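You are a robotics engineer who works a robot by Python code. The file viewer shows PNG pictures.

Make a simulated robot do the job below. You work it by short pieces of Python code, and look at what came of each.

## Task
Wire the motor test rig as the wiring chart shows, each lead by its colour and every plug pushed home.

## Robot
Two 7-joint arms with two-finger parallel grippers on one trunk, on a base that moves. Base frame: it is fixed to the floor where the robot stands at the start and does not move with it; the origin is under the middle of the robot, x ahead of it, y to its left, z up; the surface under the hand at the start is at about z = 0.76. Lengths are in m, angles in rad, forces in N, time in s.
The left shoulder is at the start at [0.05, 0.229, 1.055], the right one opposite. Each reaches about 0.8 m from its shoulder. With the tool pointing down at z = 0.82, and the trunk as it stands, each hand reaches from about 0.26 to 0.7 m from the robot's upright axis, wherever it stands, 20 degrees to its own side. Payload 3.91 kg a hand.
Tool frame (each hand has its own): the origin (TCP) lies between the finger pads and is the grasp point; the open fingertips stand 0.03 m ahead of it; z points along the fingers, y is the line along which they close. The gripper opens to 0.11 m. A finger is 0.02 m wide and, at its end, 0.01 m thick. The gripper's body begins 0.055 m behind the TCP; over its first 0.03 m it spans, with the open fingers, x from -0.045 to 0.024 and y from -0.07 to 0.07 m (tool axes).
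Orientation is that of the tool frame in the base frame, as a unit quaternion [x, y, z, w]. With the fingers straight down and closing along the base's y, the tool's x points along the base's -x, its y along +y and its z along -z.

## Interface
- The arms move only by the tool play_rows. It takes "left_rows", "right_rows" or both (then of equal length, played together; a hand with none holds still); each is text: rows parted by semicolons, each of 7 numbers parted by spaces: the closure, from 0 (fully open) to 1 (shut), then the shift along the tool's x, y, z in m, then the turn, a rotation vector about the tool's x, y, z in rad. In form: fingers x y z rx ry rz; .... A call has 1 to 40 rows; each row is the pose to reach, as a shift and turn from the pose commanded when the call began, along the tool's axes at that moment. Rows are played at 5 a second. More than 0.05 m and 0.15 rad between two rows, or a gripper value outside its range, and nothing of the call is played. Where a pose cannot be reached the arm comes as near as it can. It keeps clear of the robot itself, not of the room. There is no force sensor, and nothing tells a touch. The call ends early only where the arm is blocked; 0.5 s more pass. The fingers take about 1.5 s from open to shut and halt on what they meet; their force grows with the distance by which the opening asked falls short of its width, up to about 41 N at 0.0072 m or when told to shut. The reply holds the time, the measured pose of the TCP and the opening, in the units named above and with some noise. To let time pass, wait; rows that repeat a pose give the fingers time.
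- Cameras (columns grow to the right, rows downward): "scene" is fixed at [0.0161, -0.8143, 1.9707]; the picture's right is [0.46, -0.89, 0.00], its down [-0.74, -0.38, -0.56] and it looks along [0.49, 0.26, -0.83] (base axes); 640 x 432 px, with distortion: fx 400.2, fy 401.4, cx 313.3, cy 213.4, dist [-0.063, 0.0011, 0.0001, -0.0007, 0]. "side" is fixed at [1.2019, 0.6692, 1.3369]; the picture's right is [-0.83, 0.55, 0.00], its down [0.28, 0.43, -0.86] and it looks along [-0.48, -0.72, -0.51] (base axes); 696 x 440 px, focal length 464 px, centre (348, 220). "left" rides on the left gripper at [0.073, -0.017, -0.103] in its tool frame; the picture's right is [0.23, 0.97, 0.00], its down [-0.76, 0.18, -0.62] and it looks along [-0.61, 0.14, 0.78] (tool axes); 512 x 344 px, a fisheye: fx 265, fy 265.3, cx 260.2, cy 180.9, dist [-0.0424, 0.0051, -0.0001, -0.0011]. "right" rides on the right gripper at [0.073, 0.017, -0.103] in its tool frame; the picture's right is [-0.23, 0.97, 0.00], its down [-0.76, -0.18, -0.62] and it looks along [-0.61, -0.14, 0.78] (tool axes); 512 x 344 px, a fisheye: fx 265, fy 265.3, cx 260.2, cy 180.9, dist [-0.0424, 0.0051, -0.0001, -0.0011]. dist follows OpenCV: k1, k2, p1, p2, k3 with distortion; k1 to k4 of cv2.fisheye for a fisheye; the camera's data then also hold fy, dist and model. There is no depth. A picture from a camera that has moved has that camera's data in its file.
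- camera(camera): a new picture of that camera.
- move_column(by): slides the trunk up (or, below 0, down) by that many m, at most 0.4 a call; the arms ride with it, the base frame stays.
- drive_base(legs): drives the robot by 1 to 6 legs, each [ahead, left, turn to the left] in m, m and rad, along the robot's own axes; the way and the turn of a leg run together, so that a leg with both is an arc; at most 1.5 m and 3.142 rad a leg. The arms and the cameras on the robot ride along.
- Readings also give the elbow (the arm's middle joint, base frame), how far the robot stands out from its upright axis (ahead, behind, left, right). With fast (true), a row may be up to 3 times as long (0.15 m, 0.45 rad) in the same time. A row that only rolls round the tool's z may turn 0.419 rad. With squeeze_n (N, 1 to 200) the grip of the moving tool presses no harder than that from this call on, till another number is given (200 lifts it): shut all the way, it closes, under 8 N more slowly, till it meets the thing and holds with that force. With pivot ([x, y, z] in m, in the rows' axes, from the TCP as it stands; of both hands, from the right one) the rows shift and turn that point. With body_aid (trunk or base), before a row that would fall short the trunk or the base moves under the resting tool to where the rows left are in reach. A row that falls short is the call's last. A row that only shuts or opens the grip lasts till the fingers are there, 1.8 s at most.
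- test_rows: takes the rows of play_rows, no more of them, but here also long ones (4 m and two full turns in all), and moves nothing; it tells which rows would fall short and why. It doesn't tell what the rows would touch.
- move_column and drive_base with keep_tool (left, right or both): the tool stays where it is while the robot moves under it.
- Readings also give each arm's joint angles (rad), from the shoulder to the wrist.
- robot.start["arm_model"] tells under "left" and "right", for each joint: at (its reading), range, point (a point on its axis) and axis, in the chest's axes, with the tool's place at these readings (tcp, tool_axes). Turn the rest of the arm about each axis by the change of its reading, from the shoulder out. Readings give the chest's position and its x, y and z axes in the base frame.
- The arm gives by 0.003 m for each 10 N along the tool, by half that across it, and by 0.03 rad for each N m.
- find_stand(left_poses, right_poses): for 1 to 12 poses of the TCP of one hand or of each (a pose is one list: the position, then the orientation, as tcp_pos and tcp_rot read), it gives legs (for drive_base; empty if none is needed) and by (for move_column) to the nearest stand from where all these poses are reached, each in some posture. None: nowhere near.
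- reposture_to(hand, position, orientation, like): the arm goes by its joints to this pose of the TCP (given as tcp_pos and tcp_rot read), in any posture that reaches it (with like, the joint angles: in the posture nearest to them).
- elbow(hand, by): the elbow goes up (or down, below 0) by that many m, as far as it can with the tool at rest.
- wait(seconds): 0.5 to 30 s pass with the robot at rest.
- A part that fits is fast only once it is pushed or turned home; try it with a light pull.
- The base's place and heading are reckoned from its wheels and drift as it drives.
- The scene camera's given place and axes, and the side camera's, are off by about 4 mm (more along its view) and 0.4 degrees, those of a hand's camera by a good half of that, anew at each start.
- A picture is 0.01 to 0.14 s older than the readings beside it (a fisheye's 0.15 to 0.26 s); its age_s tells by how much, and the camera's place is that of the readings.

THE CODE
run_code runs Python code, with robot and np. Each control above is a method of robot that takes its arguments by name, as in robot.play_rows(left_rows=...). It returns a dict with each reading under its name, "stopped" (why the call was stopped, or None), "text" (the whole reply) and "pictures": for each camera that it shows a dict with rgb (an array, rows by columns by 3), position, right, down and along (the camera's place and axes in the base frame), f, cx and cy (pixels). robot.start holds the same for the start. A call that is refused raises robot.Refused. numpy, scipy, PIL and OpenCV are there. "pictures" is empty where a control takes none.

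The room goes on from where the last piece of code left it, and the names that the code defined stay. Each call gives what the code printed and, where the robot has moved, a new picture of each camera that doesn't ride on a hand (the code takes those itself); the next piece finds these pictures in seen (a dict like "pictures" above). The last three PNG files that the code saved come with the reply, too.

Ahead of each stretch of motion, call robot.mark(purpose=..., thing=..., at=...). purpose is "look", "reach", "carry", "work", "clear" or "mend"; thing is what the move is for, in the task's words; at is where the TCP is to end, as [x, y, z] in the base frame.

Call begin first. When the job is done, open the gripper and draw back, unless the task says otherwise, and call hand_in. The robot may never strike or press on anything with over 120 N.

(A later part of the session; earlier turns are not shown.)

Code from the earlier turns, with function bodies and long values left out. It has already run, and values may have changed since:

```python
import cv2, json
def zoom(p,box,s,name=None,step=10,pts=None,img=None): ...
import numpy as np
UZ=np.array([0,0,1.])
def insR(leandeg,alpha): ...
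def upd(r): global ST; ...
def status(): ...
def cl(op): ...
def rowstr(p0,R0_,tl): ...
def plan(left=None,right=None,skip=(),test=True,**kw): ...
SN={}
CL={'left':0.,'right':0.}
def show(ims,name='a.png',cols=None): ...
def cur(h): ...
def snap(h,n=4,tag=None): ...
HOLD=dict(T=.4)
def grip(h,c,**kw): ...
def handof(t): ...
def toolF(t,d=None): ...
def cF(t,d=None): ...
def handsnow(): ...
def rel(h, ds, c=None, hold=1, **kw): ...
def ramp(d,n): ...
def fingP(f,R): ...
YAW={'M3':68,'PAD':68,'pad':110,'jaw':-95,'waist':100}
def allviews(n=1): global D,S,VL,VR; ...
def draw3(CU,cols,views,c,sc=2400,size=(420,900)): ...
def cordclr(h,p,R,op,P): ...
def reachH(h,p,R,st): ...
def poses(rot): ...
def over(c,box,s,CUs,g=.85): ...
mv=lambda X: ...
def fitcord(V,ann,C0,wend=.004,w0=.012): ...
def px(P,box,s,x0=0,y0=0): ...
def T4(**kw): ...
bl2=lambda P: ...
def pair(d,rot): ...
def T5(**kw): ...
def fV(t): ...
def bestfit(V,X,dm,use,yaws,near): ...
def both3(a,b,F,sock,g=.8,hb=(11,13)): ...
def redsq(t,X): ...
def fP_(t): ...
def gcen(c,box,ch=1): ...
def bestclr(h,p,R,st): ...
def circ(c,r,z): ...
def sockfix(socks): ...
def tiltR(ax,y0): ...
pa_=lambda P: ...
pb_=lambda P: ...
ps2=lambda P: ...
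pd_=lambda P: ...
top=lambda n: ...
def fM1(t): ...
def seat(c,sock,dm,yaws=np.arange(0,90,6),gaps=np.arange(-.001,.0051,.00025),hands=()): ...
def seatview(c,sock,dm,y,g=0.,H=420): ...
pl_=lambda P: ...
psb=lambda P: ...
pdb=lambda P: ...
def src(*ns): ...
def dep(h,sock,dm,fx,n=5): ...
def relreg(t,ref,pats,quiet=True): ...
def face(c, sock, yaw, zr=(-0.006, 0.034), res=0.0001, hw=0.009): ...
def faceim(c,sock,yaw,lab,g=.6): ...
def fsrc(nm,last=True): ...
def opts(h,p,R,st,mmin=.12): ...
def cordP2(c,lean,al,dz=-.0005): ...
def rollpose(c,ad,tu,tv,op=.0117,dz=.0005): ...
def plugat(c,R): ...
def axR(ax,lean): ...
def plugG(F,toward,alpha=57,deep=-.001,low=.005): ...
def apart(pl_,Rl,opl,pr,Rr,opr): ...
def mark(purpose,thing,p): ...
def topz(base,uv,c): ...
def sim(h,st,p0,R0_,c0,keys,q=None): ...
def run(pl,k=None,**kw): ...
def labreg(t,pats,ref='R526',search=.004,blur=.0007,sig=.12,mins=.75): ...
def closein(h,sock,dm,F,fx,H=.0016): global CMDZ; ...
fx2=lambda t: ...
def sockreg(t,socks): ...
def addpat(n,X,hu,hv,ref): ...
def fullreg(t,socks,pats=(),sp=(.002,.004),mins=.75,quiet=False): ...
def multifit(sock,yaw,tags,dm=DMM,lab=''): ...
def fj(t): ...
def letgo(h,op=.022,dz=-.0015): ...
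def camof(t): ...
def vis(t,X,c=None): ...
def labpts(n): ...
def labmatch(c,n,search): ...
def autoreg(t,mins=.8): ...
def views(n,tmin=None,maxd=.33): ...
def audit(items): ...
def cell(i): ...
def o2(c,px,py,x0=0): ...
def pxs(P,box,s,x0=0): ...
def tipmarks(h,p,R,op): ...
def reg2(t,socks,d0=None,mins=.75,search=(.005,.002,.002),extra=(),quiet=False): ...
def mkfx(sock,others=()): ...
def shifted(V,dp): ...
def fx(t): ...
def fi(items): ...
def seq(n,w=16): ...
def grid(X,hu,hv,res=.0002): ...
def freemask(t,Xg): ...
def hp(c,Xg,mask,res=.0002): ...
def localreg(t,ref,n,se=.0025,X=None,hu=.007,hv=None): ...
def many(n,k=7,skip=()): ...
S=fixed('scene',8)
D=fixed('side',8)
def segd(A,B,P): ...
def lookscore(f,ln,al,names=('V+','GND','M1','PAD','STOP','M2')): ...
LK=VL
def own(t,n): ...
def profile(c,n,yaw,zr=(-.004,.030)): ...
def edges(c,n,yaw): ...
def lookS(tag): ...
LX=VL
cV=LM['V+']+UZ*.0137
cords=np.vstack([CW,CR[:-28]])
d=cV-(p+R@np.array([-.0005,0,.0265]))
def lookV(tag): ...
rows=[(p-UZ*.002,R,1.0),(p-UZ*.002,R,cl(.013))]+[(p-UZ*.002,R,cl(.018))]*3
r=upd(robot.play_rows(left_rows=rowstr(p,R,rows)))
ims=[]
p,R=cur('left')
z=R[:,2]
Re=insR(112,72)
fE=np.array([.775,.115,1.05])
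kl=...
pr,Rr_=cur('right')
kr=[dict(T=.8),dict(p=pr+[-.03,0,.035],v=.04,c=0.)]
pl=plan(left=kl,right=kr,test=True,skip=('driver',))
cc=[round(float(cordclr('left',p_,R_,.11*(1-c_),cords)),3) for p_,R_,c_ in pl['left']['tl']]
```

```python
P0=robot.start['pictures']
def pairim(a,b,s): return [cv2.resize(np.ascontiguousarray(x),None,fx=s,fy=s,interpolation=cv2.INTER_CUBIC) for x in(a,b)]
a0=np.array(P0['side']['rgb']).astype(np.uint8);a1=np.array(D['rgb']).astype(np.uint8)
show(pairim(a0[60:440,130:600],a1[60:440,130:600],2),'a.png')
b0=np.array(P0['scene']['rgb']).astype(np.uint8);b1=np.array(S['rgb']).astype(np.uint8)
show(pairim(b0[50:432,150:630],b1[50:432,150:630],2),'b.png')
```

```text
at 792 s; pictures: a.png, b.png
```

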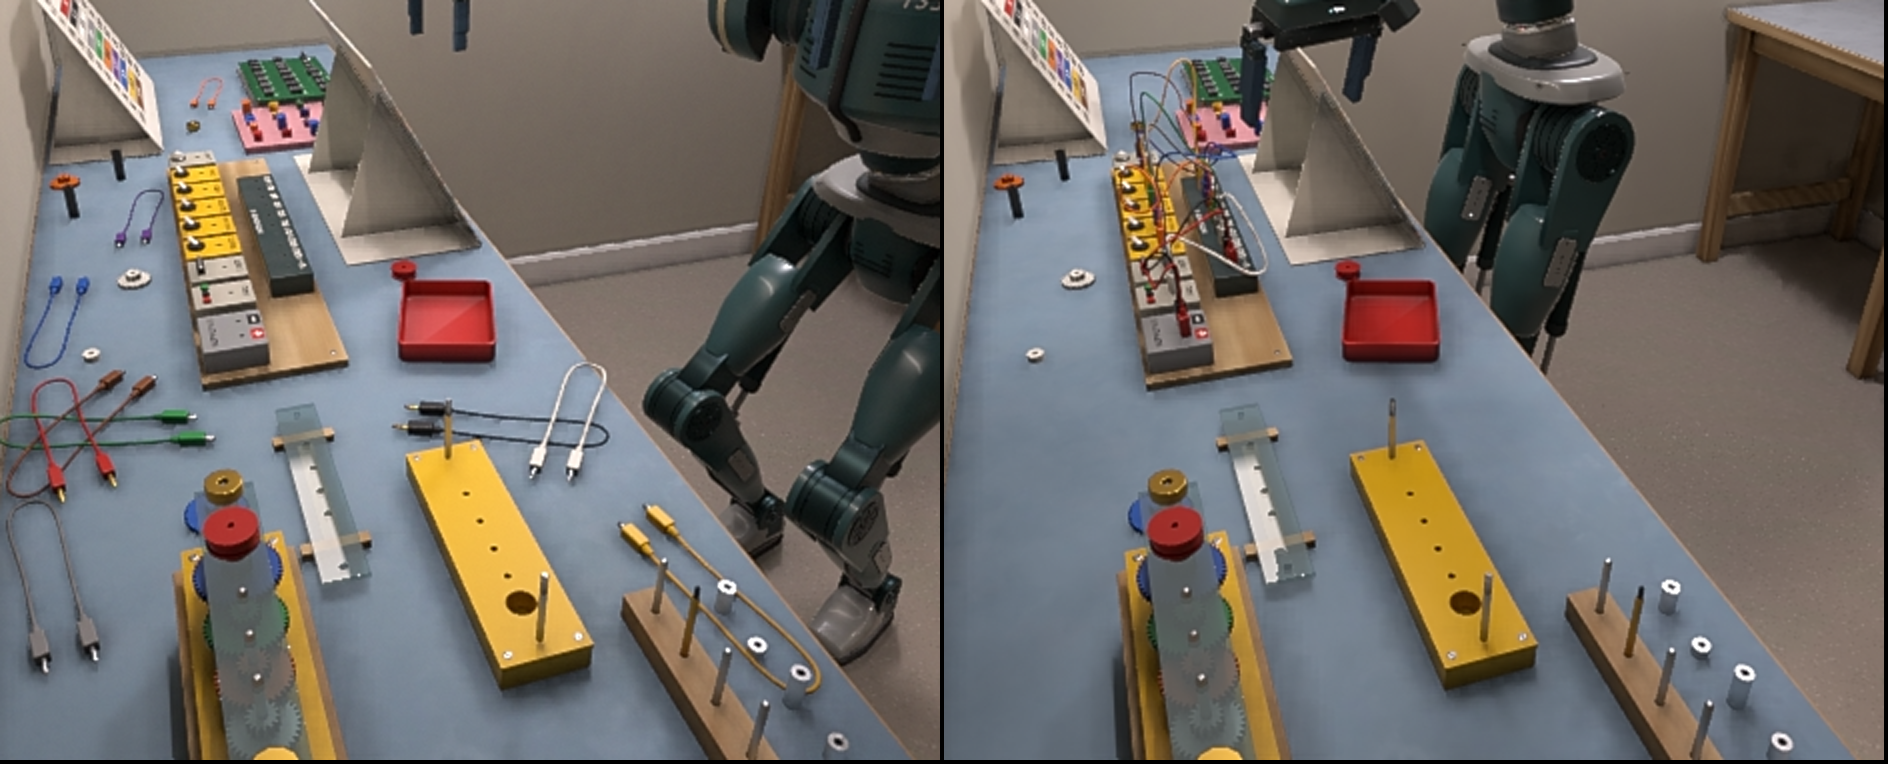

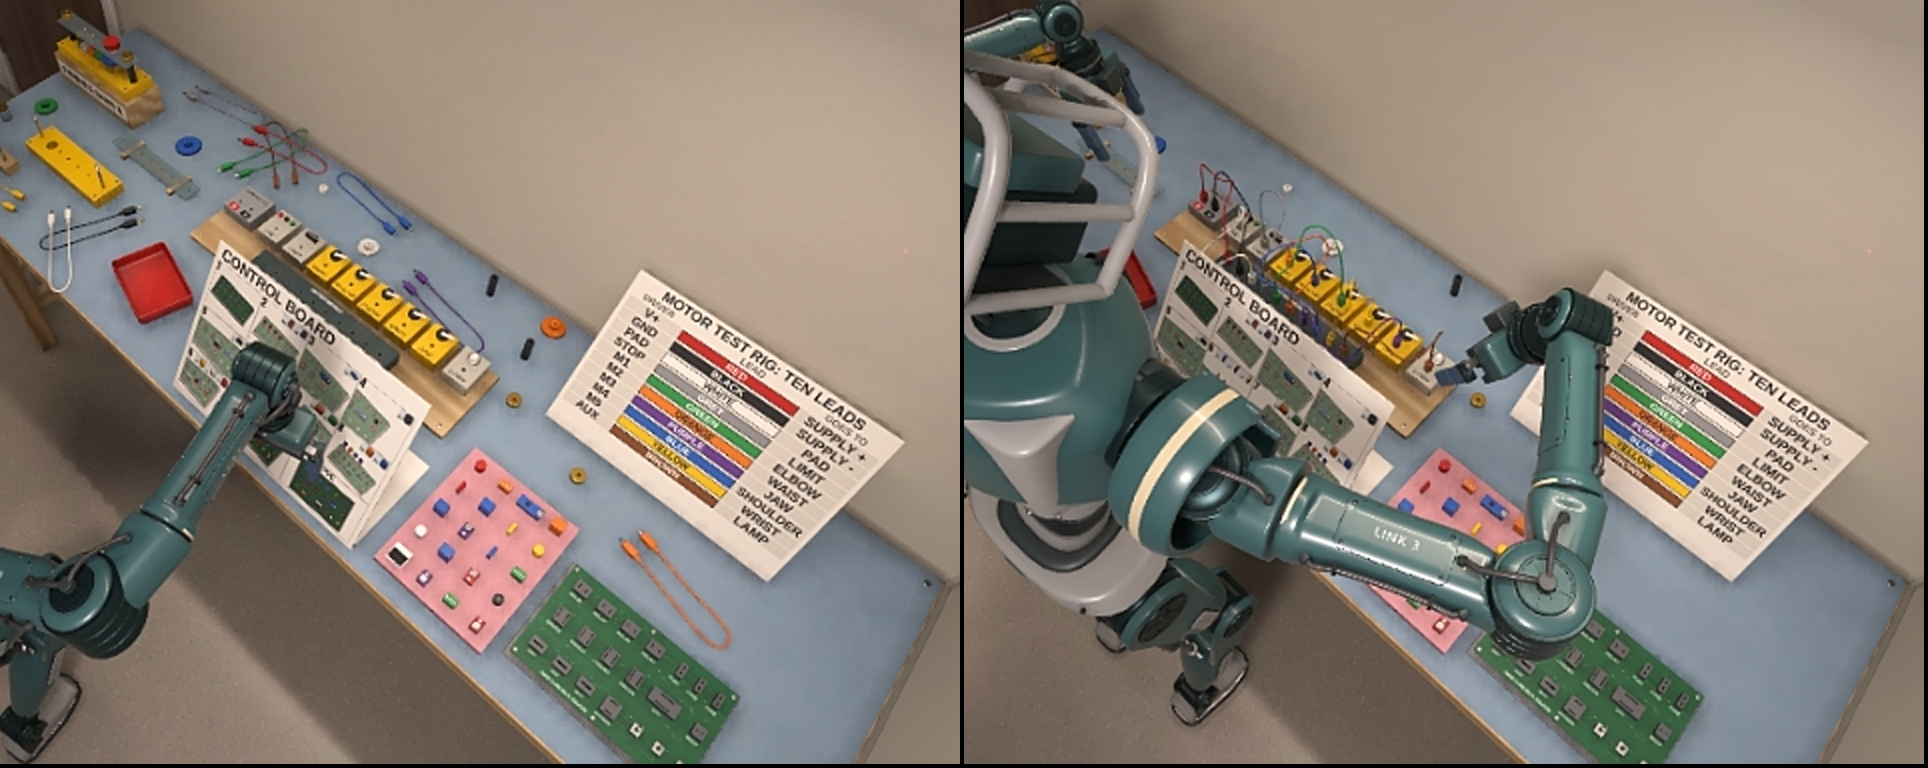

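Request:
hand_in()

```text
Handed in.
```

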